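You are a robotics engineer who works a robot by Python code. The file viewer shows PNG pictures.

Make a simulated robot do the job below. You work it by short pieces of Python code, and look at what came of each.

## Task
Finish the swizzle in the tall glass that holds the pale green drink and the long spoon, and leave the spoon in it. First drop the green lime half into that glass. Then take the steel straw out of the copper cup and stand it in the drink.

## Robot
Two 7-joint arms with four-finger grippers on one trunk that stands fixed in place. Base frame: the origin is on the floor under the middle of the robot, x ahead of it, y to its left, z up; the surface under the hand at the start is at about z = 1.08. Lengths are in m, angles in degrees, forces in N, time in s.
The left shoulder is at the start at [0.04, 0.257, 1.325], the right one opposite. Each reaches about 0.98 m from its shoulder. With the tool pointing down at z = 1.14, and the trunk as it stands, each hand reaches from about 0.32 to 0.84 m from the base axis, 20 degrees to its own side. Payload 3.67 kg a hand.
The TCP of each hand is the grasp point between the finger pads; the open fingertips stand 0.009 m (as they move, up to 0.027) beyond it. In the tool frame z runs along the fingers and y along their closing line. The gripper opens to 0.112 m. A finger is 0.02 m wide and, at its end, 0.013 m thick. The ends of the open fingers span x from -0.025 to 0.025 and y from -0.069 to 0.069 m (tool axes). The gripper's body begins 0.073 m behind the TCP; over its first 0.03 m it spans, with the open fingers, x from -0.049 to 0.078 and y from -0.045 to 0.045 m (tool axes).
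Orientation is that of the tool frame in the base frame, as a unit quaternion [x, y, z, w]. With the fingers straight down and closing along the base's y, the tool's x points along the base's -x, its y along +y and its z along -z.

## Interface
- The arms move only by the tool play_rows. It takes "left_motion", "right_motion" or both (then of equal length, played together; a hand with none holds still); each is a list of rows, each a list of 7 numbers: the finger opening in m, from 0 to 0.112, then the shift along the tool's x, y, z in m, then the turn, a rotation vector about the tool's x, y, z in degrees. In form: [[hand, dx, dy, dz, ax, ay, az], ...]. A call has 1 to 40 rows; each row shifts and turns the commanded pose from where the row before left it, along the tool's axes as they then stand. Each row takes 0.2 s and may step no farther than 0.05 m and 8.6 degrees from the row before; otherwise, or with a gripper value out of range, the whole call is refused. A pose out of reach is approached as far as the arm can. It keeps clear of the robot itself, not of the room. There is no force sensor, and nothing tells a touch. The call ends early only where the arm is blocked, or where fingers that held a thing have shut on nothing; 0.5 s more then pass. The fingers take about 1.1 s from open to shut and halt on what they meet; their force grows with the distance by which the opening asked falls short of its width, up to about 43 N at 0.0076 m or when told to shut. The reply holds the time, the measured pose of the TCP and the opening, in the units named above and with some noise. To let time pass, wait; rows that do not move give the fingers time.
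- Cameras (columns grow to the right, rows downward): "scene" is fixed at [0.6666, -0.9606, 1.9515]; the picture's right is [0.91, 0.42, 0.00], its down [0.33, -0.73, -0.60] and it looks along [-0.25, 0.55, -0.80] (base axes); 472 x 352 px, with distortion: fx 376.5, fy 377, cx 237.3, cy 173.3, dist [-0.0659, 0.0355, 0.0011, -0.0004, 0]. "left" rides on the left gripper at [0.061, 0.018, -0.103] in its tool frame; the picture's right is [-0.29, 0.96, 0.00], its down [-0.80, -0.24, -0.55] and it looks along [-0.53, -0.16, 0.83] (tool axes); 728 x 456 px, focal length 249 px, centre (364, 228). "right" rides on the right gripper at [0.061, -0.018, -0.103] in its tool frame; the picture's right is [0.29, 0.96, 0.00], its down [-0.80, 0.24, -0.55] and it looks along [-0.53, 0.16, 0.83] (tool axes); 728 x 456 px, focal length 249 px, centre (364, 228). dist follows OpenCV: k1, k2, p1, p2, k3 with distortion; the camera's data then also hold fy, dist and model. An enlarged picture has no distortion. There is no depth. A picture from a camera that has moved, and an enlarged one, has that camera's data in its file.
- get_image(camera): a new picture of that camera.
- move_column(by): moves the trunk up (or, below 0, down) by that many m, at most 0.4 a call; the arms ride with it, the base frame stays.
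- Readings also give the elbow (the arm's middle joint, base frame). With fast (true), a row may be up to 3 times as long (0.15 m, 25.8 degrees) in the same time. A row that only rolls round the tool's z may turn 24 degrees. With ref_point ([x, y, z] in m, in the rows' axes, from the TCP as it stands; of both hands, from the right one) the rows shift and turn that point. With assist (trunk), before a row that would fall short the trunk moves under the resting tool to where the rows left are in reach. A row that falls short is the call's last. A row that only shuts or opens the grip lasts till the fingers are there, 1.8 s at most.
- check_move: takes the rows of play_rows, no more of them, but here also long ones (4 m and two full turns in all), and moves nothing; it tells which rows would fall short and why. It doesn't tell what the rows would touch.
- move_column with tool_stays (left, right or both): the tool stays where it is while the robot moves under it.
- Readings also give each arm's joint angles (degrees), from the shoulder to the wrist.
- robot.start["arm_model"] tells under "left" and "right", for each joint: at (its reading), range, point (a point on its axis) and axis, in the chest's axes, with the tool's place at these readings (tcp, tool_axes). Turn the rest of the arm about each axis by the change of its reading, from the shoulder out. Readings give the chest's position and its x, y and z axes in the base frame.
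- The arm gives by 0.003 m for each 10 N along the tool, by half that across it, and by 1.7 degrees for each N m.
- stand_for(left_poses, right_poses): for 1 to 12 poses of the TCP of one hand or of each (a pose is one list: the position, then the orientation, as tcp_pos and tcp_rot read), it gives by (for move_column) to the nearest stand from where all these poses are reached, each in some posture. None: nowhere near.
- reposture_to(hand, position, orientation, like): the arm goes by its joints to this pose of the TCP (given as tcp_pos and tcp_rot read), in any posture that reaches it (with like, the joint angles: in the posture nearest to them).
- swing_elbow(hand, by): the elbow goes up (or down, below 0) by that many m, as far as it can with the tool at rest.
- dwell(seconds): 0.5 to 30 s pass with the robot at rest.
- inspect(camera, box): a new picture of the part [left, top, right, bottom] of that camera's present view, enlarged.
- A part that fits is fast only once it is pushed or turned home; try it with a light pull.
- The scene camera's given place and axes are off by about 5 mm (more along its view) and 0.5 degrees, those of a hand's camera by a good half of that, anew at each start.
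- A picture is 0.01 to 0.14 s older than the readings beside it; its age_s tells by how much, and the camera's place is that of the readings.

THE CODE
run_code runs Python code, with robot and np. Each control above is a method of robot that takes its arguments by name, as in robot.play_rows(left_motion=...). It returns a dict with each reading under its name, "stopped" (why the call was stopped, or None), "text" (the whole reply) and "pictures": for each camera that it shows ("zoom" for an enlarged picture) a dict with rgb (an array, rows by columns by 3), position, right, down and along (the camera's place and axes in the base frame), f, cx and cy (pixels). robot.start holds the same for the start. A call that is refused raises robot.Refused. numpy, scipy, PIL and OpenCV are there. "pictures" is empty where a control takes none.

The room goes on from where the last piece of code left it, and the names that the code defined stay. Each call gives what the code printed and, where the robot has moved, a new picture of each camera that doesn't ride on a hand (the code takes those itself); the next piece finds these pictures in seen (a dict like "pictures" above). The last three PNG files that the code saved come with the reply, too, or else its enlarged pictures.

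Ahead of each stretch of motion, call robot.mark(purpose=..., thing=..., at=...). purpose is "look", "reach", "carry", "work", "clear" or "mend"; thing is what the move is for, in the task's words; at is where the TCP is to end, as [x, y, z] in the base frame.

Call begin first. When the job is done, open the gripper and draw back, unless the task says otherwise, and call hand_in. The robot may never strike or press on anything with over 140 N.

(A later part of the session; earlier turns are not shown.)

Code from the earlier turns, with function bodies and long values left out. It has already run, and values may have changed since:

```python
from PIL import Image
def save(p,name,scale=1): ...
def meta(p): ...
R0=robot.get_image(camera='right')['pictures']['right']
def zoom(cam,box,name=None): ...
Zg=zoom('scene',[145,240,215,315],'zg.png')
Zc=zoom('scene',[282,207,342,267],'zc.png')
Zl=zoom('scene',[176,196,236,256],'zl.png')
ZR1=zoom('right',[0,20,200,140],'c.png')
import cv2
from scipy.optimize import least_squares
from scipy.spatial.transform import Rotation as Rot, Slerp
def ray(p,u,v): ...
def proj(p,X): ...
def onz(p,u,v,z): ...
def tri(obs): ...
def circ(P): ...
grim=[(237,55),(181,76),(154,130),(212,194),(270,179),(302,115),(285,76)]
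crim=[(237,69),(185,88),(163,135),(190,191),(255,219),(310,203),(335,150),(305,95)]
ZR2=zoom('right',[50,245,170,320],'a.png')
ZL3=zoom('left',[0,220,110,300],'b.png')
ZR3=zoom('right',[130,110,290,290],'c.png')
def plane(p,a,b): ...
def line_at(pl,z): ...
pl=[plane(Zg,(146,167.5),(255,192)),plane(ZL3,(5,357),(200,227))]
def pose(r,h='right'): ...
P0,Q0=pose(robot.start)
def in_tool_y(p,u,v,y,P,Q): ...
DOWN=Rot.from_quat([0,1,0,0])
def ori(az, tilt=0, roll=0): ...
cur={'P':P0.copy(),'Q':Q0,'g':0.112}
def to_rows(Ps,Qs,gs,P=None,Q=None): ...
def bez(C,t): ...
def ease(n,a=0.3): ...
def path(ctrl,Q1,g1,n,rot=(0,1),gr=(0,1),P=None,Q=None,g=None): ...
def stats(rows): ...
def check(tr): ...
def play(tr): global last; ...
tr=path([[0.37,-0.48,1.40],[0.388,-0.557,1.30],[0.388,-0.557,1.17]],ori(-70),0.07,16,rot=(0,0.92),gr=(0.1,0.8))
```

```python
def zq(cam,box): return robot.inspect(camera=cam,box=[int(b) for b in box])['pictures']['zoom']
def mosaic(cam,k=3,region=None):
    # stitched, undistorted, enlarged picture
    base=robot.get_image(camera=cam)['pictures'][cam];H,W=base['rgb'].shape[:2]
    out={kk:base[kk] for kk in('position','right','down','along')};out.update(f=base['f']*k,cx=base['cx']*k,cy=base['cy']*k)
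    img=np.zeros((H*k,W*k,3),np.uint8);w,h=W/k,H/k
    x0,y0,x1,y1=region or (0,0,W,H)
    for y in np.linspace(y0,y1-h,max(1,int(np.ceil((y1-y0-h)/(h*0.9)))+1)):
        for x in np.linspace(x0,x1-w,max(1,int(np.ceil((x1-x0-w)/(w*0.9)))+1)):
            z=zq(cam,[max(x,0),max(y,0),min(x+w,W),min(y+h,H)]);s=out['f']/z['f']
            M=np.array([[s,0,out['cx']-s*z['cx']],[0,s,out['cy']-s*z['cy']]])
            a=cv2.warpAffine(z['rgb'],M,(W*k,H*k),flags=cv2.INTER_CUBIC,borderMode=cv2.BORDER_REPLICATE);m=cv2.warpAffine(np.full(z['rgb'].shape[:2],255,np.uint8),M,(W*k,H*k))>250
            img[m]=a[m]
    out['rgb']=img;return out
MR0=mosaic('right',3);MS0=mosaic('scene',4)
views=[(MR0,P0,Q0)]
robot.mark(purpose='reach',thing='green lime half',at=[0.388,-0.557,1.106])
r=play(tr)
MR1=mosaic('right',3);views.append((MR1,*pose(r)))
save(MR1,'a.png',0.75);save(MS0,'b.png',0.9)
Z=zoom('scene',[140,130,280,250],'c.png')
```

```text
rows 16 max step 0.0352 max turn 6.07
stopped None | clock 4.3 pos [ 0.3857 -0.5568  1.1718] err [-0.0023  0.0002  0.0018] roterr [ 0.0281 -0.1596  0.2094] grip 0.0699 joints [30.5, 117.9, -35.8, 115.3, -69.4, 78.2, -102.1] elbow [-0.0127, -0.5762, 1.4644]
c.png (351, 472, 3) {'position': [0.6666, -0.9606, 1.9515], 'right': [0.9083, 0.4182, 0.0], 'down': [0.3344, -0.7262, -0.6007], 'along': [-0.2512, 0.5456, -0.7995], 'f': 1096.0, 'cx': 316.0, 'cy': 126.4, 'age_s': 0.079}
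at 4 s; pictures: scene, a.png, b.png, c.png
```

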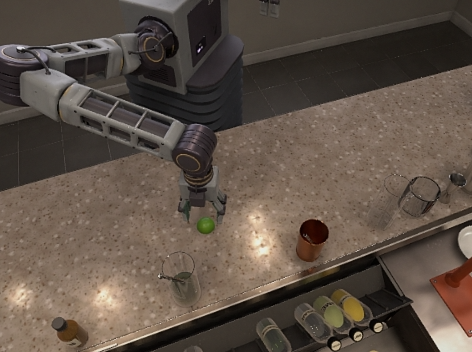

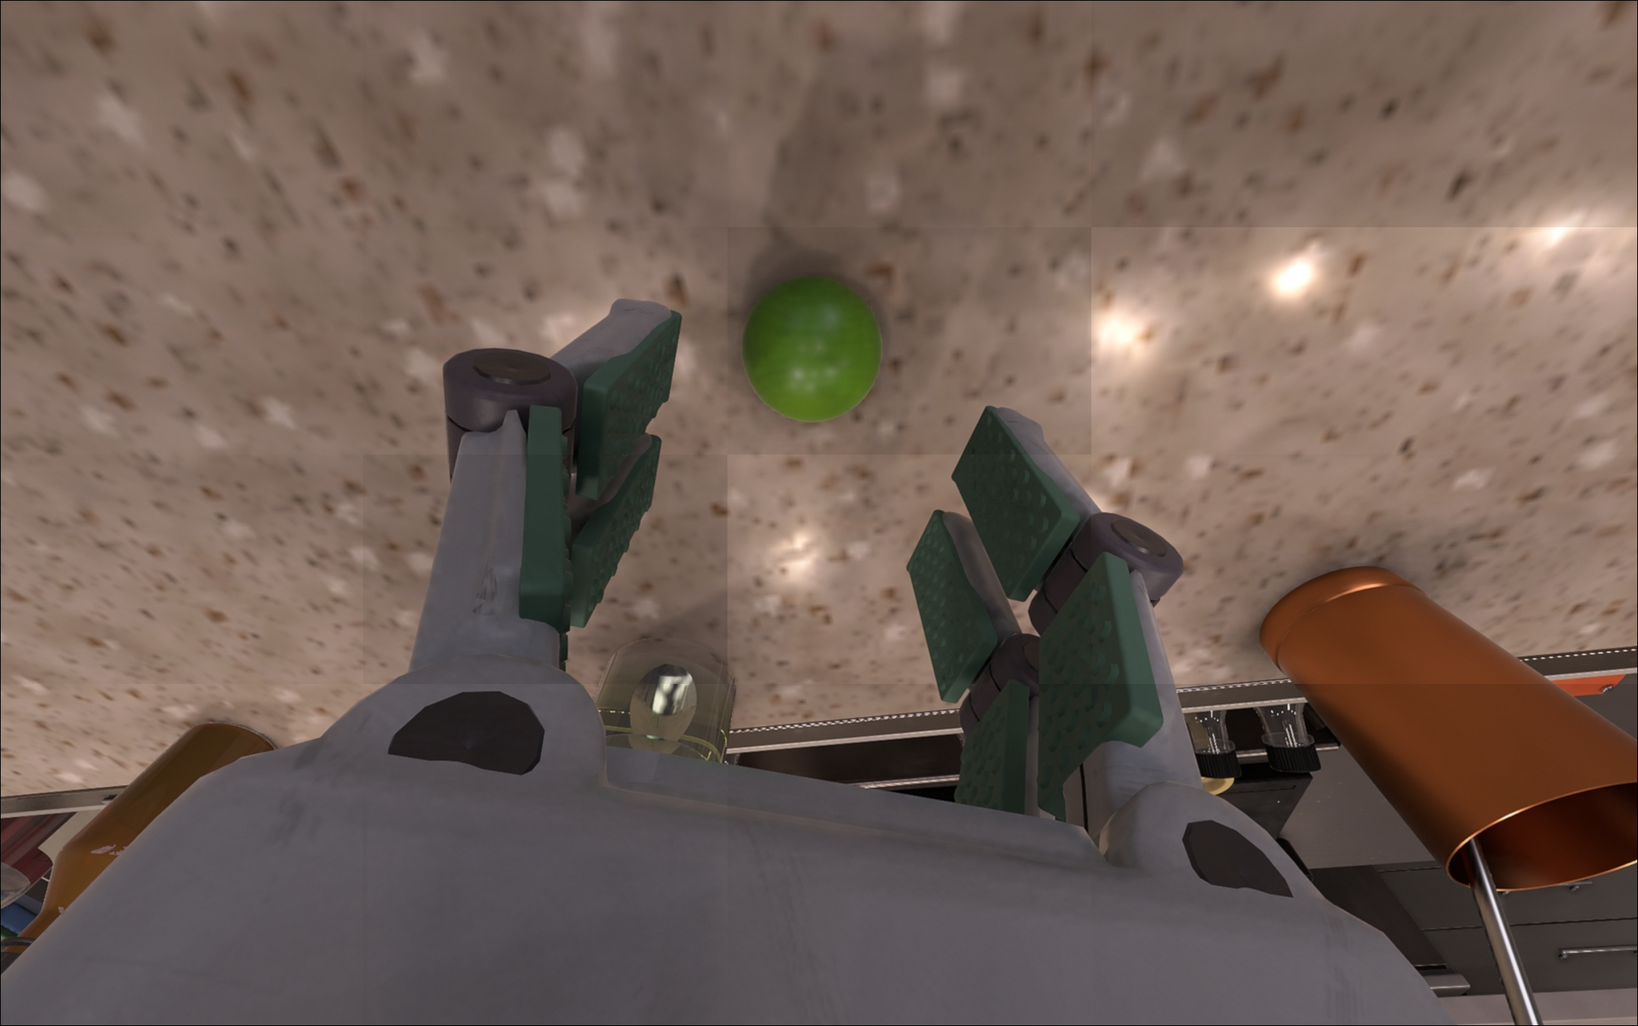

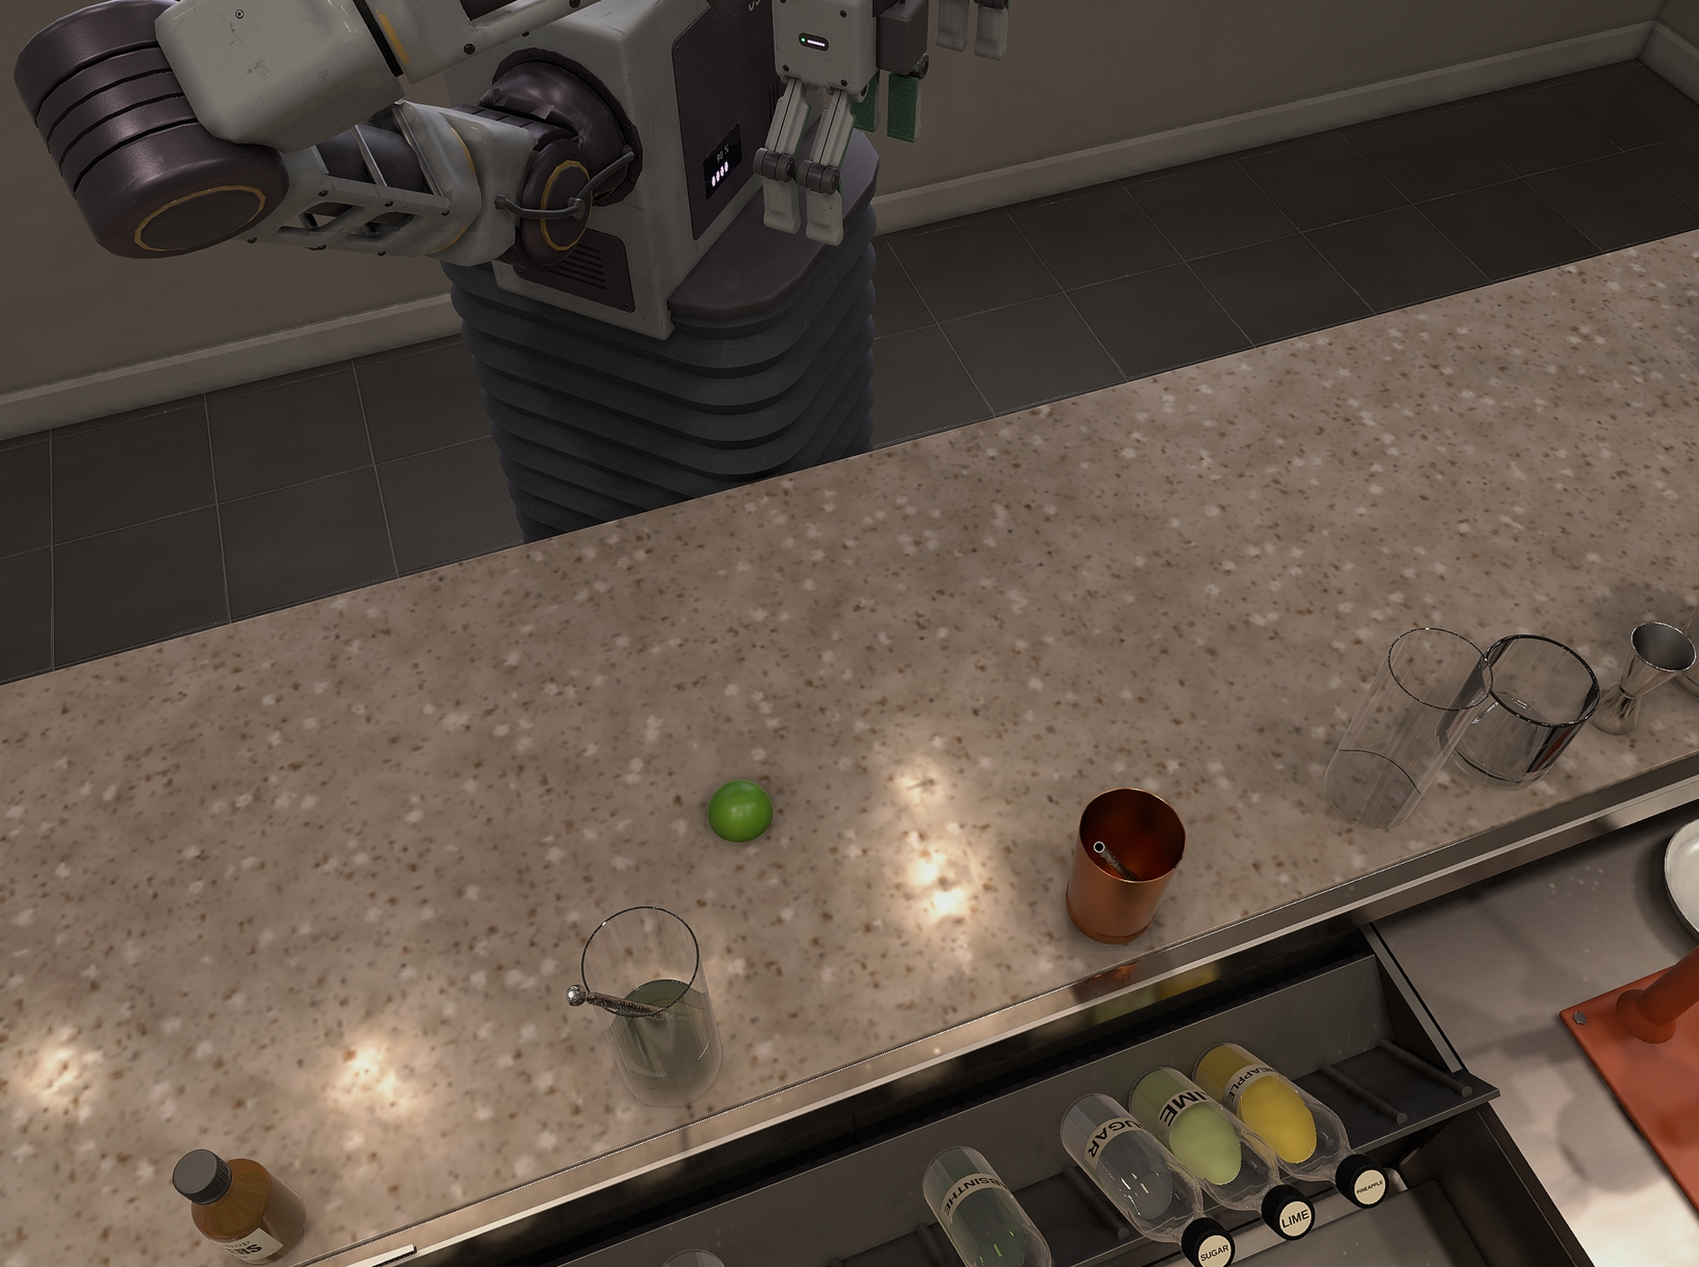

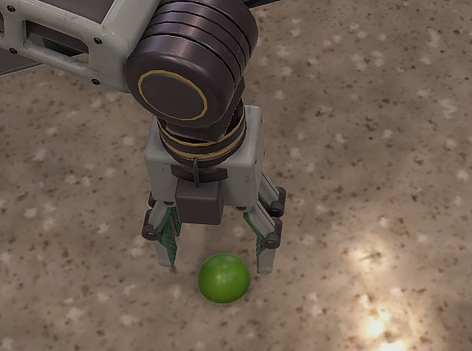

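```python
X0,X1,Y0,Y1,RES=0.05,0.85,-0.9,-0.1,0.0007
gx,gy=np.meshgrid(np.arange(X0,X1,RES),np.arange(Y0,Y1,RES))
def ortho(p,z=1.08):
    G=np.stack([gx.ravel(),gy.ravel(),np.full(gx.size,z)],1);uv=proj(p,G).astype(np.float32)
    uv[(G-np.array(p['position']))@np.array(p['along'])<0.02]=-10
    return cv2.remap(p['rgb'],uv[:,0].reshape(gx.shape),uv[:,1].reshape(gx.shape),cv2.INTER_LINEAR)
def hp(o):
    g=np.log(cv2.cvtColor(o,cv2.COLOR_RGB2GRAY).astype(np.float32)+10);return cv2.GaussianBlur(g,(0,0),1.2)-cv2.GaussianBlur(g,(0,0),8)
def match(pa,pb,w=24,s=26,th=0.8):
    A,B=hp(ortho(pa)),hp(ortho(pb));out=[]
    for i in range(w+s,A.shape[0]-w-s-1,24):
        for j in range(w+s,A.shape[1]-w-s-1,24):
            t=A[i-w:i+w+1,j-w:j+w+1]
            if not 0.012<t.std()<0.075: continue
            c=cv2.matchTemplate(B[i-w-s:i+w+s+1,j-w-s:j+w+s+1],t,cv2.TM_CCOEFF_NORMED);_,m,_,(x,y)=cv2.minMaxLoc(c)
            if m<th or x in(0,2*s) or y in(0,2*s): continue
            dx=x-s+0.5*(c[y,x-1]-c[y,x+1])/(c[y,x-1]-2*m+c[y,x+1]);dy=y-s+0.5*(c[y-1,x]-c[y+1,x])/(c[y-1,x]-2*m+c[y+1,x])
            a=np.array([gx[i,j],gy[i,j],1.08]);b=a+[dx*RES,dy*RES,0]
            out.append(np.r_[proj(pa,a)[0],proj(pb,b)[0]])
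    return np.array(out)
def onz_v(p,uv,z):
    d=((uv[:,0:1]-p['cx'])/p['f'])*np.array(p['right'])+((uv[:,1:2]-p['cy'])/p['f'])*np.array(p['down'])+np.array(p['along']);o=np.array(p['position'])
    return o+d*((z-o[2])/d[:,2:3])
def adj(p,x):
    R=np.stack([p['right'],p['down'],p['along']],1);q=dict(p);q['position']=np.array(p['position'])+R@x[:3]
    R2=R@Rot.from_rotvec(x[3:6]).as_matrix();q['right'],q['down'],q['along']=R2.T;return q
V=[MS0,MR0,MR1]
pairs={(0,1):match(MS0,MR0),(0,2):match(MS0,MR1),(1,2):match(MR0,MR1)}
print({k:len(v) for k,v in pairs.items()})
def cams(x): return [adj(V[0],x[1:7])]+[adj(v,x[7:13]+x[13+6*i:19+6*i]) for i,v in enumerate(V[1:])]
def res(x):
    C=cams(x);r=[]
    for (a,b),m in pairs.items():
        if len(m): e=((onz_v(C[a],m[:,:2],x[0])-onz_v(C[b],m[:,2:],x[0]))[:,:2]/0.0005).ravel();r.append(np.sign(e)*np.sqrt(np.log1p(e**2)))
    r+=[[(x[0]-1.08)/0.005],x[1:4]/0.005,x[4:7]/np.radians(0.5),x[7:10]/0.0025,x[10:13]/np.radians(0.3),(x[13:].reshape(-1,6)/np.r_[[0.0003]*3,[np.radians(0.07)]*3]).ravel()]
    return np.concatenate(r)
def solve():
    global cal
    s=least_squares(res,np.r_[1.08,np.zeros(12+6*(len(V)-1))],x_scale=0.001);cal=s.x
    sd=np.sqrt(np.diag(np.linalg.inv(s.jac.T@s.jac)))
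    print('z',cal[0],sd[0]);print('scene',cal[1:4],np.degrees(cal[4:7]));print('hand',cal[7:10],np.degrees(cal[10:13]),sd[7:10]);print('rms',np.sqrt(np.mean(s.fun**2)))
solve()
cs=lambda p:adj(p,cal[1:7]);ch=lambda p:adj(p,cal[7:13])
P1,Q1=pose(last)
print('cam in tool',Q1.inv().apply(ch(MR1)['position']-P1),Q1.inv().apply(MR1['position']-P1),Q0.inv().apply(MR0['position']-P0))
for uv in [(453,57),(451,170),(445,216),(444,305),(268,152)]: print(uv,in_tool_y(ch(ZR3),*uv,-0.056,P0,Q0))
for uv in [(973,408),(932,468),(913,502),(880,549)]: print(uv,in_tool_y(ch(R0),uv[0]/2,uv[1]/2,0.056,P0,Q0))
for uv in [(681,314),(669,399),(661,438),(655,503)]: print(uv,in_tool_y(ch(MR1),uv[0]/.75,uv[1]/.75,-0.035,P1,Q1))
for uv in [(987,406),(951,477),(936,511),(907,568)]: print(uv,in_tool_y(ch(MR1),uv[0]/.75,uv[1]/.75,0.035,P1,Q1))
```

```text
{(0, 1): 548, (0, 2): 175, (1, 2): 55}
z 1.083832064644072 0.0021339995265541936
scene [-0.0011  0.0009 -0.0002] [ 0.4002 -0.1377  0.2083]
hand [0.0008 0.0002 0.0012] [0.3541 0.1418 0.0415] [0.0007 0.0013 0.0017]
rms 0.5179068136677133
cam in tool [ 0.0603 -0.0158 -0.1021] [ 0.0608 -0.0169 -0.103 ] [ 0.0609 -0.0193 -0.1021]
(453, 57) [ 0.0256 -0.056   0.0009]
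(451, 170) [ 0.0059 -0.056   0.0019]
(445, 216) [-0.0022 -0.056  -0.0001]
(444, 305) [-0.0228 -0.056   0.001 ]
(268, 152) [ 0.0268 -0.056  -0.0436]
(973, 408) [0.023  0.056  0.0066]
(932, 468) [0.0038 0.056  0.0075]
(913, 502) [-0.0074  0.056   0.0064]
(880, 549) [-0.027   0.056   0.0076]
(681, 314) [ 0.0233 -0.035   0.0203]
(669, 399) [ 0.0024 -0.035   0.0229]
(661, 438) [-0.007  -0.035   0.0205]
(655, 503) [-0.0313 -0.035   0.0281]
(987, 406) [0.0242 0.035  0.017 ]
(951, 477) [0.0047 0.035  0.0174]
(936, 511) [-0.005   0.035   0.0164]
(907, 568) [-0.0245  0.035   0.0168]
at 4 s; pictures: none, as the robot has not moved
```

```python
NOMP=np.array([0.061,-0.018,-0.103])
NOMR=np.mean([Q.inv().as_matrix()@np.stack([m['right'],m['down'],m['along']],1) for m,_,Q in views],0);NOMR=Rot.from_matrix(NOMR).as_matrix()
def toolcam(p,x):
    q=dict(p);q['position']=NOMP;q['right'],q['down'],q['along']=NOMR.T;return adj(q,x)
xs=[1,0,0,-1]
pad=[(ZR3,[(453,57),(451,170),(445,216),(444,305)],-1,0),(R0,np.array([(973,408),(932,468),(913,502),(880,549)])/2,1,0),
     (MR1,np.array([(681,314),(669,399),(661,438),(655,503)])[:3]/.75,-1,1),(MR1,np.array([(987,406),(951,477),(936,511),(907,568)])/.75,1,1)]
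def res(x):
    C=cams(x);r=[]
    for (a,b),m in pairs.items():
        if len(m): e=((onz_v(C[a],m[:,:2],x[0])-onz_v(C[b],m[:,2:],x[0]))[:,:2]/0.0005).ravel();r.append(0.6*np.sign(e)*np.sqrt(np.log1p(e**2)))
    r+=[[(x[0]-1.08)/0.005],x[1:4]/0.005,x[4:7]/np.radians(0.5),x[7:10]/0.0025,x[10:13]/np.radians(0.3),(x[13:-3].reshape(-1,6)/np.r_[[0.0007]*3,[np.radians(0.1)]*3]).ravel()]
    for p,uv,sg,k in pad:
        X=np.array([[xx,sg*([0.056,0.035][k]+x[-1]),x[-3+k]] for xx in (0.0247,0.0053,-0.0053,-0.0247)])[:len(uv)]
        r.append(((proj(toolcam(p,x[7:13]),X)-np.array(uv))/p['f']/0.005).ravel())
    r.append([(x[-3]-0.0082)/0.001,x[-1]/0.001])
    return np.concatenate(r)
def solve():
    global cal
    s=least_squares(res,np.r_[1.08,np.zeros(12+6*(len(V)-1)),0.008,0.02,0],x_scale=0.001);cal=s.x
    sd=np.sqrt(np.diag(np.linalg.inv(s.jac.T@s.jac)))
    print('z',cal[0],sd[0]);print('scene',cal[1:4],np.degrees(cal[4:7]));print('hand',cal[7:10],np.degrees(cal[10:13]),sd[7:10]);print('rms',np.sqrt(np.mean(s.fun**2)),'tips',cal[-3:]);print(cal[13:-3].reshape(-1,6))
solve();ZC=cal[0];C=cams(cal)
print(toolcam(MR1,cal[7:13])['position'])
def limecont(p):
    a=p['rgb'].astype(int);m=((a[...,1]-a[...,0]>3)&(a[...,1]-a[...,2]>22)&(a[...,0]>=a[...,2])).astype(np.uint8)
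    m=cv2.morphologyEx(m,cv2.MORPH_OPEN,np.ones((3,3),np.uint8))
    cs_,_=cv2.findContours(m,cv2.RETR_EXTERNAL,cv2.CHAIN_APPROX_NONE);return max(cs_,key=cv2.contourArea)[:,0].astype(float)
obs=[(p,limecont(p)) for p in (cs(Zl),adj(ZR1,cal[7:13]+cal[13:19]),C[2])]
th,ph=np.meshgrid(np.linspace(0,2*np.pi,120),np.linspace(0,np.pi/2,30));U=np.stack([np.cos(th)*np.cos(ph),np.sin(th)*np.cos(ph),np.sin(ph)],-1).reshape(-1,3)
D=np.stack([np.cos(np.arange(24)*np.pi/12),np.sin(np.arange(24)*np.pi/12)])
def lres(x): return np.concatenate([(proj(p,U*[x[2],x[2],x[3]]+[x[0],x[1],x[4]])@D).max(0)-(c@D).max(0) for p,c in obs])
s=least_squares(lres,[0.388,-0.557,0.023,0.023,ZC],x_scale=0.001);print('lime',s.x,np.abs(s.fun).max());limefit=s.x
print('tcp from cam',C[2]['position']-Q1.apply(toolcam(MR1,cal[7:13])['position']))
```

```text
z 1.0808975076303973 0.001531230015434057
scene [-0.0003  0.002   0.0026] [ 0.3945 -0.1865  0.145 ]
hand [ 0.0013 -0.002   0.0033] [ 0.352   0.1829 -0.0156] [0.0003 0.0006 0.0011]
rms 0.3195971648986166 tips [0.0075 0.0214 0.0002]
[[ 0.0001  0.0002  0.0002  0.0003 -0.0004  0.0002]
 [-0.0002  0.0001 -0.      0.      0.0006 -0.0004]]
[ 0.0612 -0.0167 -0.0992]
lime [ 0.3834 -0.5532  0.0235  0.0256  1.0806] 1.1016680557493714
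tcp from cam [ 0.3867 -0.5568  1.1719]
at 4 s; pictures: none, as the robot has not moved
```

```python
cur['P']=np.array([0.3868,-0.5568,1.1714])
G=np.array([0.3834,-0.5532,1.1092])
robot.mark(purpose='reach',thing='green lime half',at=G.tolist())
tr=path([[G[0],G[1],1.145],G],ori(-70),0.07,5)
tr[0].append(G);tr[1].append(ori(-70));tr[2].append(0.07)
tr[0].append(G);tr[1].append(ori(-70));tr[2].append(0.042)
r=play(tr);P2,Q2=pose(r)
MR2=mosaic('right',3);save(MR2,'a.png',0.75)
Z=zoom('scene',[165,190,245,250],'c.png')
```

```text
rows 7 max step 0.0156 max turn 0.0
stopped None | clock 6.3 pos [ 0.3834 -0.5512  1.1081] err [ 0.      0.002  -0.0011] roterr [-0.1878  0.1315  0.2094] grip 0.0435 joints [28.2, 115.8, -41.2, 117.4, -73.9, 70.7, -100.2] elbow [-0.0031, -0.5807, 1.4554]
c.png (351, 472, 3) {'position': [0.6666, -0.9606, 1.9515], 'right': [0.9083, 0.4182, 0.0], 'down': [0.3344, -0.7262, -0.6007], 'along': [-0.2512, 0.5456, -0.7995], 'f': 2195.0, 'cx': 425.0, 'cy': -97.5, 'age_s': 0.121}
at 6 s; pictures: scene, a.png, c.png
```

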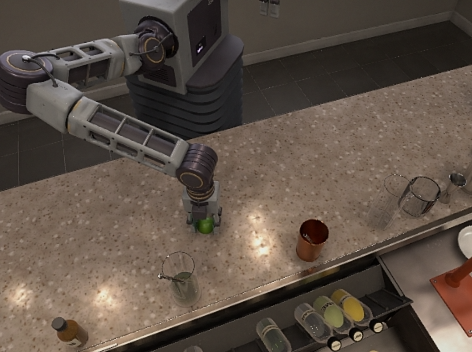

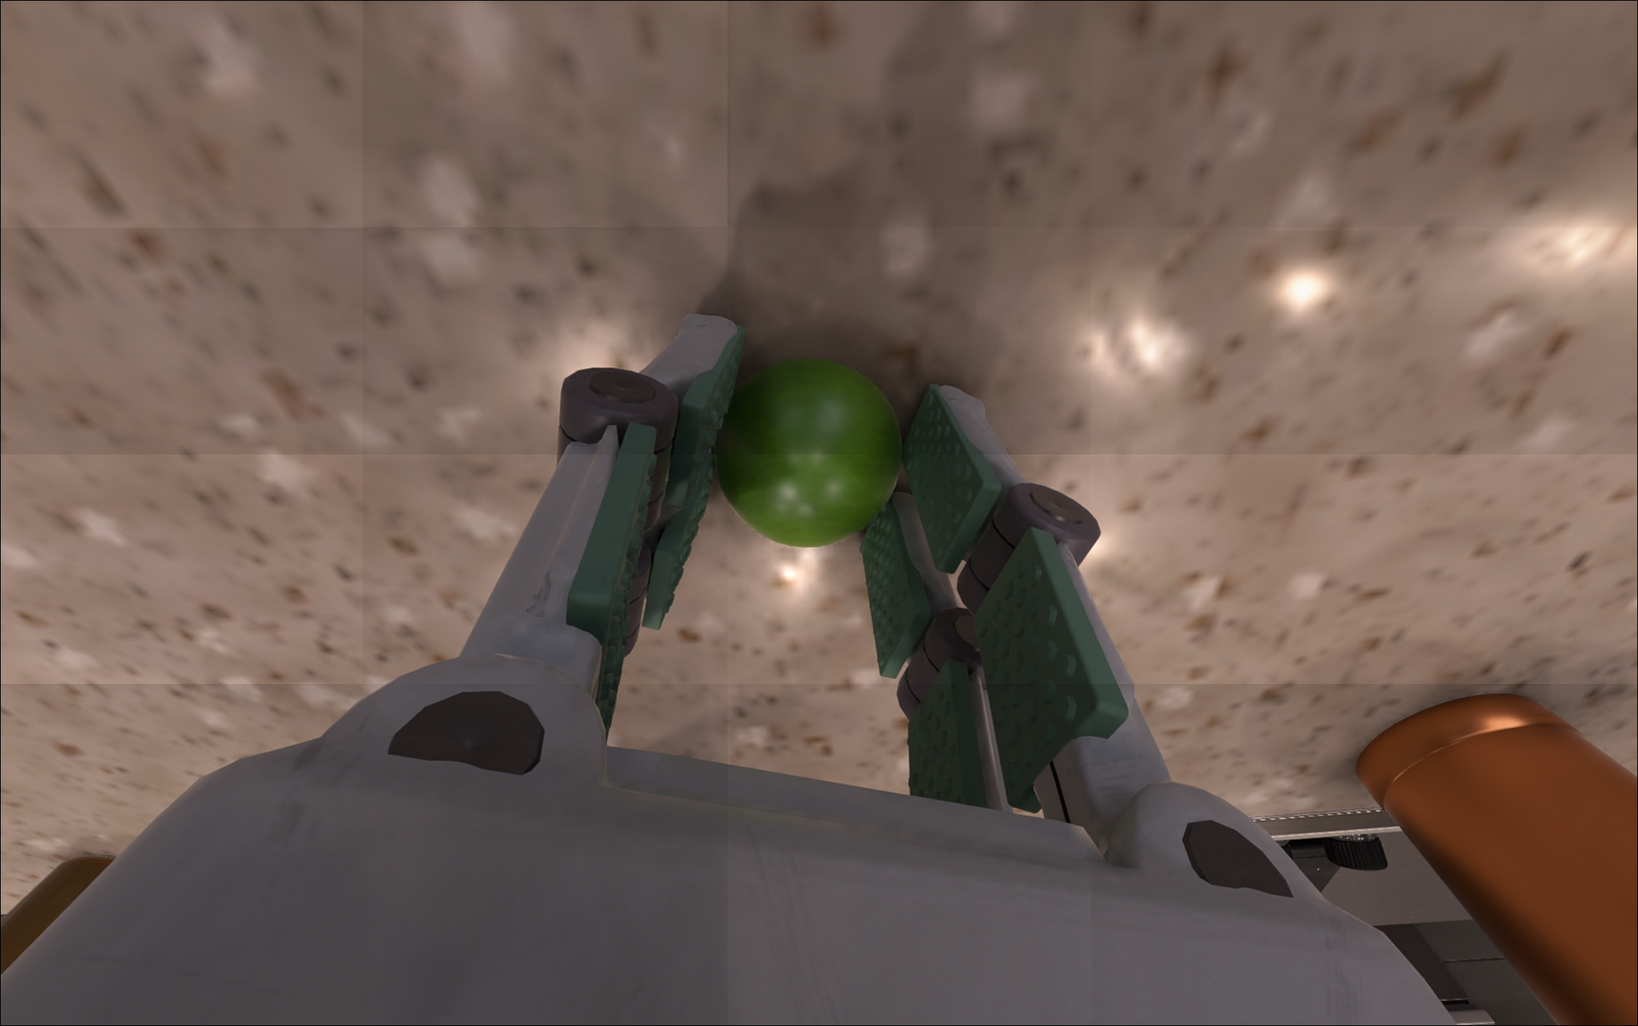

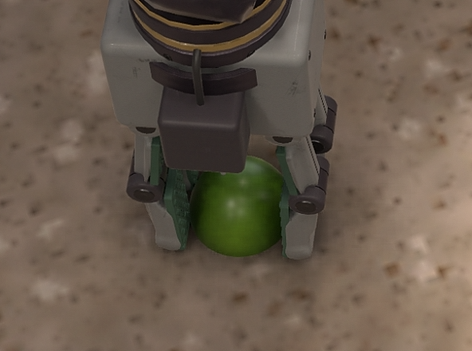

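```python
V.append(MR2);pairs[(0,3)]=match(MS0,MR2);pairs[(2,3)]=match(MR1,MR2);print({k:len(v) for k,v in pairs.items()})
solve();ZC=cal[0];C=cams(cal)
print('tcp from cam',C[3]['position']-Q2.apply(toolcam(MR1,cal[7:13])['position']))
g=cs(Zg)
for z in (1.22,1.23,1.24,1.25): print('glass rim',z,circ([onz(g,u,v,z) for u,v in grim]))
gb=np.array([(628,822),(660,872),(720,920),(790,937),(860,922),(930,870),(980,795),(999,720)])/3-1/3
print('glass base',circ([onz(g,u,v,ZC) for u,v in gb]))
c=cs(Zc)
for z in (1.17,1.18,1.19): print('cup rim',z,circ([onz(c,u,v,z) for u,v in crim]),circ([onz(C[2],u/.75,v/.75,z) for u,v in [(1448,868),(1475,833),(1540,802),(1620,784),(1620,868),(1540,888),(1470,886)]]))
print('cup base',circ([onz(c,u,v,ZC) for u,v in [(141,250),(152,285),(180,311),(215,320),(255,312),(276,291)]]))
print('straw top',tri([(c,195,163.3),(ch(ZR2),248,230)]))
pl=[plane(c,(195,163.3),(244,215)),plane(C[2],(1472/.75,845/.75),(1529/.75,1020/.75))]
for z in (1.085,1.18,1.26,1.27): print(line_at(pl,z),proj(c,line_at(pl,z)))
pl=[plane(g,(146,167.5),(255,192)),plane(ZL3,(5,357),(200,227))]
for z in (1.09,1.15,1.236,1.3,1.38): print('spoon',line_at(pl,z), proj(g,line_at(pl,z)))
for z in (1.3,1.32,1.34,1.36,1.38): print('knob',onz(g,146,167.5,z))
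Image.fromarray(MR1['rgb'][800:1060,740:1060]).resize((1280,1040),Image.LANCZOS).save('a.png')
```

```text
{(0, 1): 548, (0, 2): 175, (1, 2): 55, (0, 3): 92, (2, 3): 93}
z 1.0808945577217683 0.0013534795351790416
scene [-0.0005  0.0021  0.0021] [ 0.3916 -0.1822  0.1556]
hand [ 0.0013 -0.002   0.0032] [ 0.3547  0.1657 -0.0148] [0.0002 0.0005 0.001 ]
rms 0.3571754506238177 tips [0.0075 0.0215 0.0002]
[[-0.      0.0001  0.0001  0.0003 -0.0003  0.0003]
 [-0.0005  0.0003  0.0001 -0.0001  0.0008 -0.0002]
 [ 0.0004 -0.0003 -0.0002  0.0003 -0.0004 -0.0003]]
tcp from cam [ 0.3835 -0.5516  1.1087]
glass rim 1.22 (array([ 0.4214, -0.7273]), np.float64(0.0328), np.float64(0.0002))
glass rim 1.23 (array([ 0.4247, -0.7305]), np.float64(0.0324), np.float64(0.0002))
glass rim 1.24 (array([ 0.4281, -0.7337]), np.float64(0.0319), np.float64(0.0002))
glass rim 1.25 (array([ 0.4315, -0.7369]), np.float64(0.0315), np.float64(0.0002))
glass base (array([ 0.4267, -0.7318]), np.float64(0.0318), np.float64(0.0008))
cup rim 1.17 (array([ 0.6501, -0.5036]), np.float64(0.034), np.float64(0.0004)) (array([ 0.686 , -0.5104]), np.float64(0.0378), np.float64(0.0008))
cup rim 1.18 (array([ 0.6503, -0.5095]), np.float64(0.0335), np.float64(0.0004)) (array([ 0.6527, -0.5099]), np.float64(0.0341), np.float64(0.0007))
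cup rim 1.19 (array([ 0.6505, -0.5153]), np.float64(0.0331), np.float64(0.0004)) (array([ 0.6194, -0.5093]), np.float64(0.0303), np.float64(0.0007))
cup base (array([ 0.6504, -0.5103]), np.float64(0.0306), np.float64(0.0004))
straw top (array([ 0.6375, -0.5749,  1.2647]), [0.0001, 0.0001])
[ 0.6578 -0.4889  1.085 ] [[244.9044 216.0956]]
[ 0.6474 -0.5346  1.18  ] [[221.9476 191.8707]]
[ 0.6387 -0.5731  1.26  ] [[198.071  166.6753]]
[ 0.6376 -0.5779  1.27  ] [[194.7207 163.1399]]
spoon [ 0.4096 -0.712   1.09  ] [[256.4518 192.3992]]
spoon [ 0.4167 -0.7317  1.15  ] [[234.3255 187.4245]]
spoon [ 0.427  -0.7599  1.236 ] [[196.3054 178.8764]]
spoon [ 0.4346 -0.7809  1.3   ] [[161.6795 171.0913]]
spoon [ 0.4441 -0.8071  1.38  ] [[107.8384 158.9861]]
knob [ 0.4283 -0.7822  1.3   ]
knob [ 0.4356 -0.7877  1.32  ]
knob [ 0.443  -0.7932  1.34  ]
knob [ 0.4503 -0.7987  1.36  ]
knob [ 0.4577 -0.8043  1.38  ]
at 6 s; pictures: a.png
```

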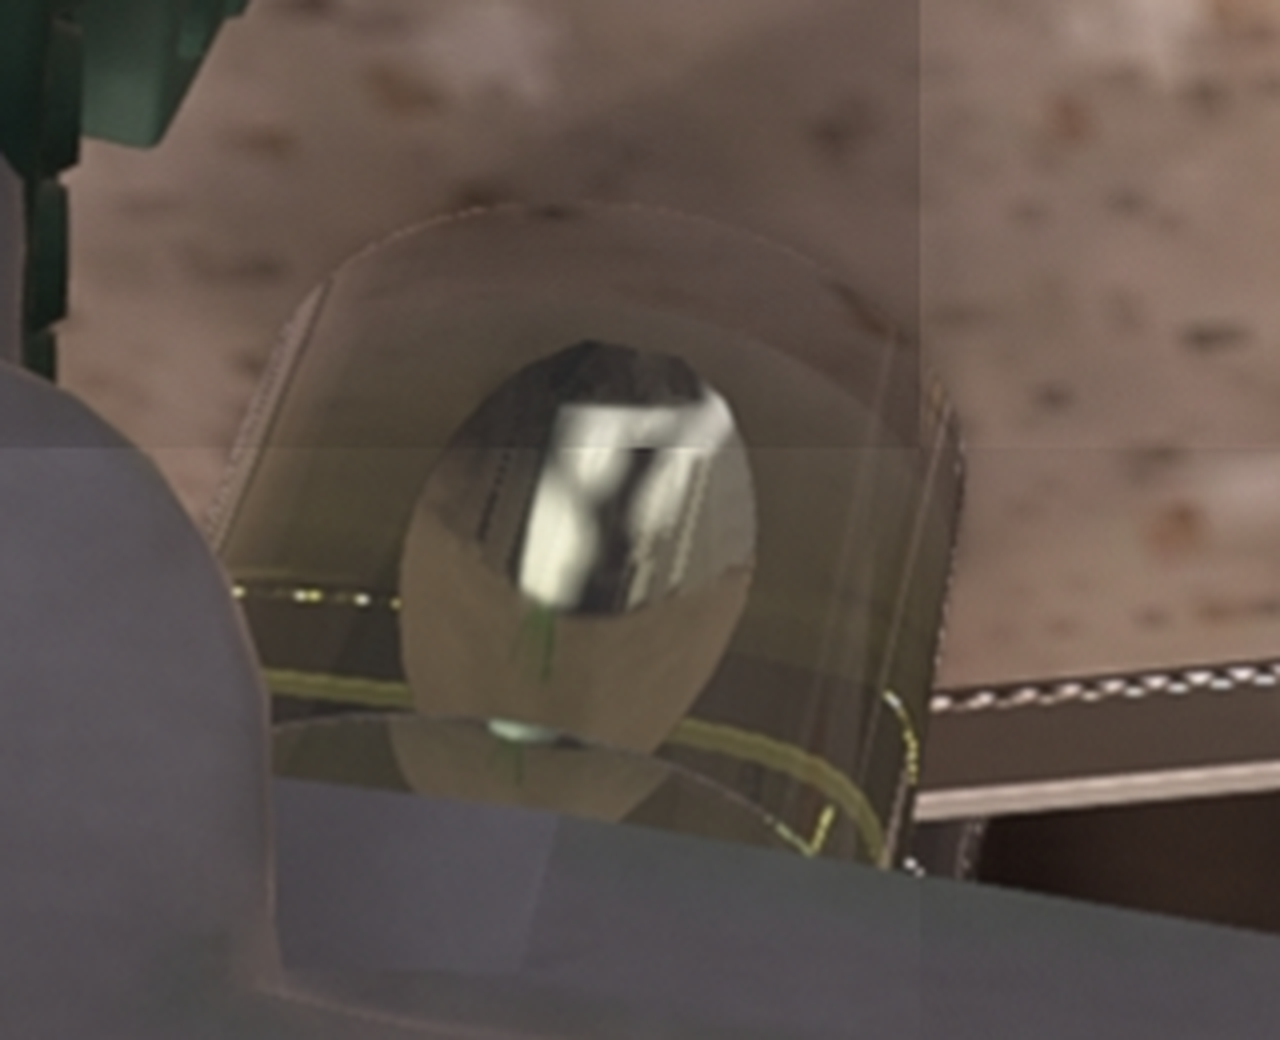

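```python
GL=np.array([0.4267,-0.732,1.235]);u=np.array([np.cos(np.radians(-70)),np.sin(np.radians(-70)),0])
Qd=ori(-70,40);LT=np.array([0,0,0.0277])
pre=GL-0.04*u+[0,0,0.045]-Qd.apply(LT);print(pre)
tr=path([G+[0,0,0.12],pre-0.09*u+[0,0,0.005],pre],Qd,0.042,14,rot=(0.15,1))
for p,q in zip(tr[0],tr[1]):
    l=p+q.apply(LT);print(l,np.linalg.norm((l-GL)[:2]).round(3))
rows=to_rows(*tr);ck=robot.check_move(right_motion=rows);print(ck['text'])
if 'every row' in ck['text']:
    robot.mark(purpose='carry',thing='green lime half',at=(GL+[0,0,0.022]-Qd.apply(LT)).tolist())
    r=play(tr);P3,Q3=pose(r)
    MR3=mosaic('right',3);save(MR3,'a.png',0.75)
    Z=zoom('scene',[125,205,245,315],'c.png')
```

```text
[ 0.4069 -0.6777  1.3012]
[ 0.3834 -0.5532  1.086 ] 0.184
[ 0.3834 -0.5535  1.0987] 0.184
[ 0.3832 -0.5545  1.1179] 0.183
[ 0.3836 -0.5586  1.141 ] 0.179
[ 0.384  -0.5647  1.1647] 0.173
[ 0.3847 -0.5728  1.1882] 0.165
[ 0.3857 -0.5833  1.211 ] 0.154
[ 0.3874 -0.597   1.2324] 0.141
[ 0.3903 -0.6143  1.2513] 0.123
[ 0.3949 -0.6352  1.266 ] 0.102
[ 0.4009 -0.6576  1.2751] 0.079
[ 0.407  -0.6771  1.279 ] 0.058
[ 0.4114 -0.6899  1.2799] 0.045
[ 0.413  -0.6944  1.28  ] 0.04
every row is in reach
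rows 14 max step 0.0239 max turn 4.29
stopped None | clock 9.5 pos [ 0.4066 -0.6768  1.3013] err [-0.0003  0.0009  0.0001] roterr [-0.0439  0.086   0.1699] grip 0.0418 joints [29.5, 131.2, -30.5, 117.1, -96.4, 70.8, -96.4] elbow [-0.0443, -0.53, 1.5304]
c.png (351, 472, 3) {'position': [0.6666, -0.9606, 1.9515], 'right': [0.9083, 0.4182, 0.0], 'down': [0.3344, -0.7262, -0.6007], 'along': [-0.2512, 0.5456, -0.7995], 'f': 1184.1, 'cx': 402.5, 'cy': -99.6, 'age_s': 0.129}
at 10 s; pictures: scene, a.png, c.png
```

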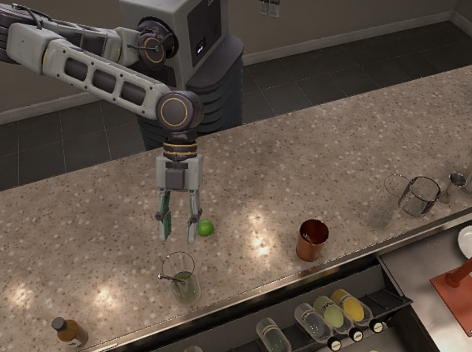

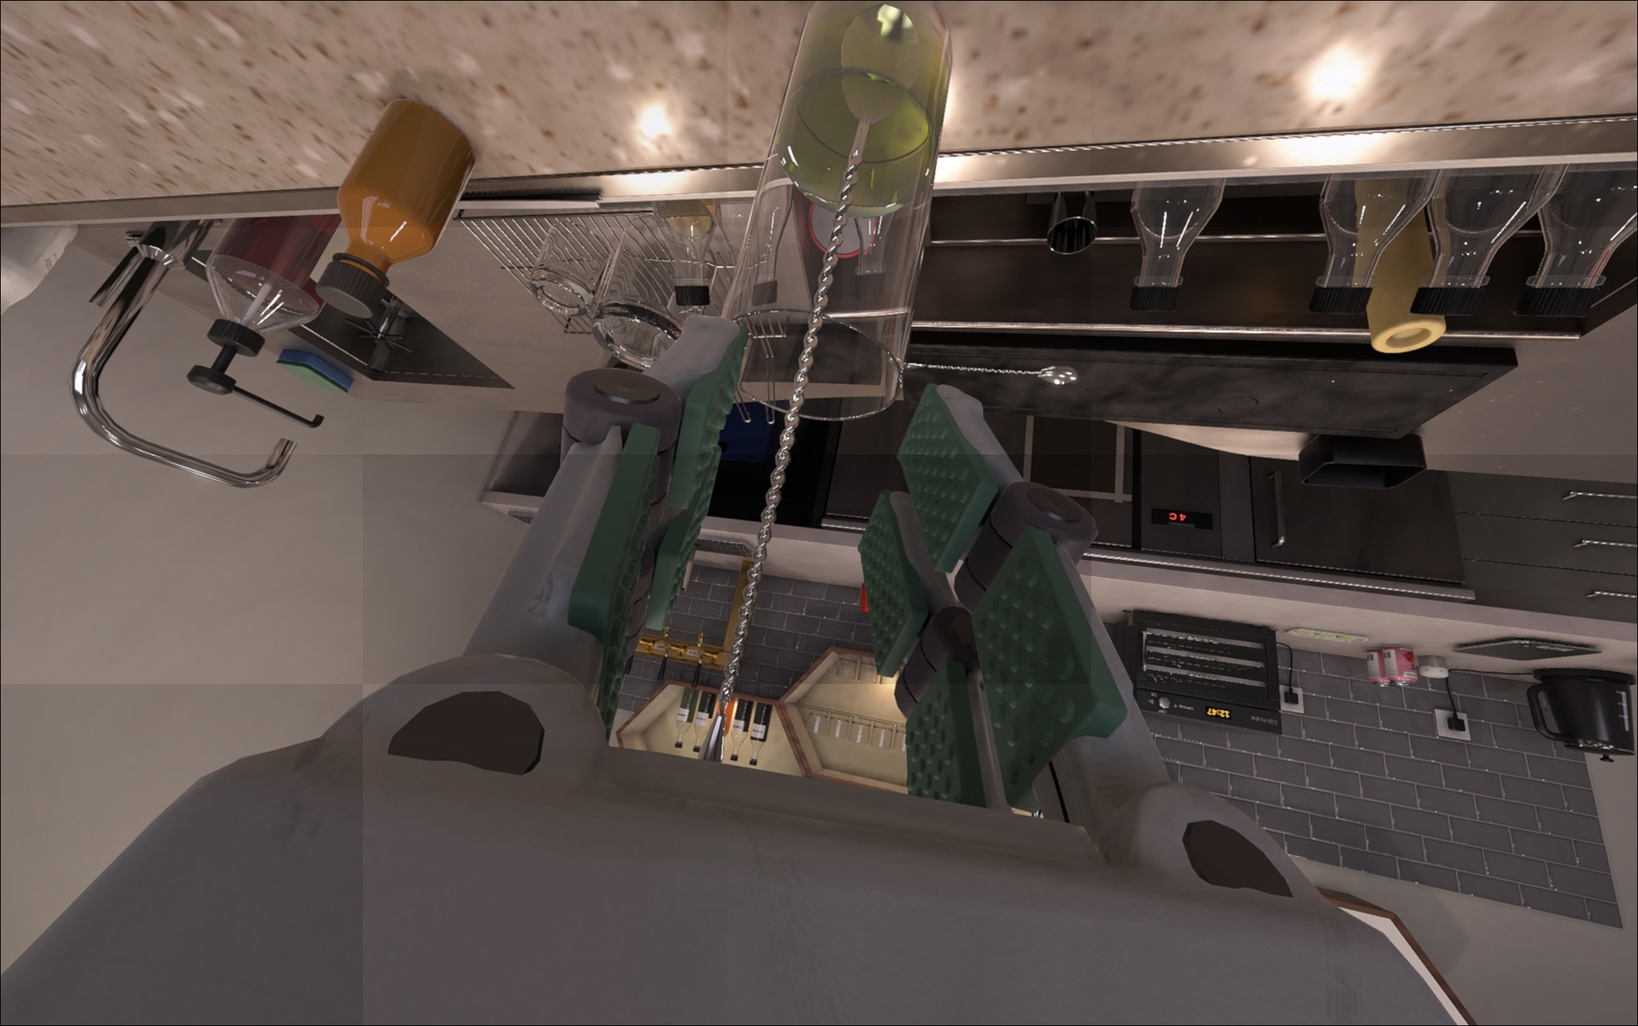

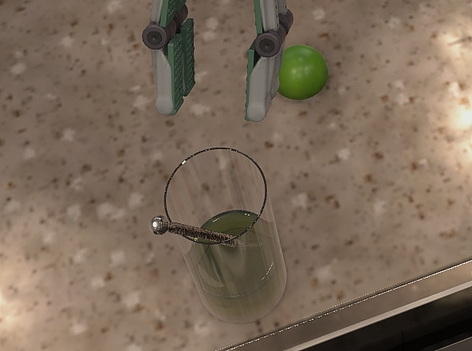

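```python
Zl2=zoom('scene',[176,196,236,256],'c.png')
def fitlime(obs,x0=(0.385,-0.557)):
    f=lambda x:np.concatenate([(proj(p,U*[0.0235,0.0235,0.0256]+[x[0],x[1],1.0806])@D).max(0)-(c@D).max(0) for p,c in obs])
    s=least_squares(f,x0,x_scale=0.001,loss='cauchy');return s.x,np.round(s.fun,1)
print(fitlime([(cs(Zl2),limecont(Zl2))]));print(fitlime([(cs(Zl),limecont(Zl))]))
def ty(p,u,v,y):
    o,d=ray(toolcam(p,cal[7:13]),u,v);return o+d*(y-o[1])/d[1]
for uv in [(927,384),(896,453),(883,490),(859,545),(982,484),(938,567)]: print(uv,ty(MR3,uv[0]/.75,uv[1]/.75,0.0211))
Image.fromarray(MR2['rgb'][380:860,860:1400]).resize((1350,1200),Image.LANCZOS).point(lambda v:min(255,int(255*(v/255)**0.6))).save('a.png')
Image.fromarray(MR3['rgb'][380:860,860:1400]).resize((1350,1200),Image.LANCZOS).point(lambda v:min(255,int(255*(v/255)**0.6))).save('b.png')
print(last['text'])
```

```text
c.png (351, 472, 3) {'position': [0.6666, -0.9606, 1.9515], 'right': [0.9083, 0.4182, 0.0], 'down': [0.3344, -0.7262, -0.6007], 'along': [-0.2512, 0.5456, -0.7995], 'f': 2191.9, 'cx': 418.6, 'cy': -132.1, 'age_s': 0.129}
(array([ 0.3845, -0.5615]), array([ 0.6,  0.1,  0.1, -0.1,  0.1, -0.3,  0.1, -0.1, -0. , -0.3,  1.3,
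        5.7, 12.7, 13. ,  5.2,  0.8, -0.3, -0.3,  0. , -0. , -0. , -0.2,
        0. ,  0.4]))
(array([ 0.3834, -0.5536]), array([ 0.4, -0.1,  0.2,  0.3, -0.2, -0.1,  0.5, -0. , -0.1, -0.1, -0.2,
        0.2,  0.4, -0. ,  0.1, -0. , -0.1, -0.1,  0.9,  0. , -0.2,  0.3,
       -0.3, -0.1]))
(927, 384) [0.0242 0.0211 0.0259]
(896, 453) [0.0047 0.0211 0.0273]
(883, 490) [-0.0053  0.0211  0.0251]
(859, 545) [-0.0241  0.0211  0.0256]
(982, 484) [ 0.026   0.0211 -0.0229]
(938, 567) [ 0.0086  0.0211 -0.0231]
clock: 9.5
left_tcp_pos: [0.3519, -0.0182, 1.4257]
left_tcp_rot: [0.0, 1.0, 0.001, -0.001]
left_grip_width: 0.112
left_joint angles: [114.1, 19.6, -66.6, 102.5, -58.6, 113.2, -85.7]
left_elbow: [0.344, 0.3457, 1.4754]
right_tcp_pos: [0.4066, -0.6768, 1.3013]
right_tcp_rot: [0.54, 0.769, -0.195, 0.28]
right_grip_width: 0.0418
right_joint angles: [29.5, 131.2, -30.5, 117.1, -96.4, 70.8, -96.4]
right_elbow: [-0.0443, -0.53, 1.5304]
right joints allow a turn about the tool's z of: [270.0, -70.0]
trunk travel left (down, up): [-0.445, 0.069]
chest position: [0.0045, -0.0018, 1.3226]
chest axes: [[1.0, 0.0, -0.0032], [0.0, 1.0, 0.0021], [0.0032, -0.0021, 1.0]]
at 10 s; pictures: c.png, a.png, b.png
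```

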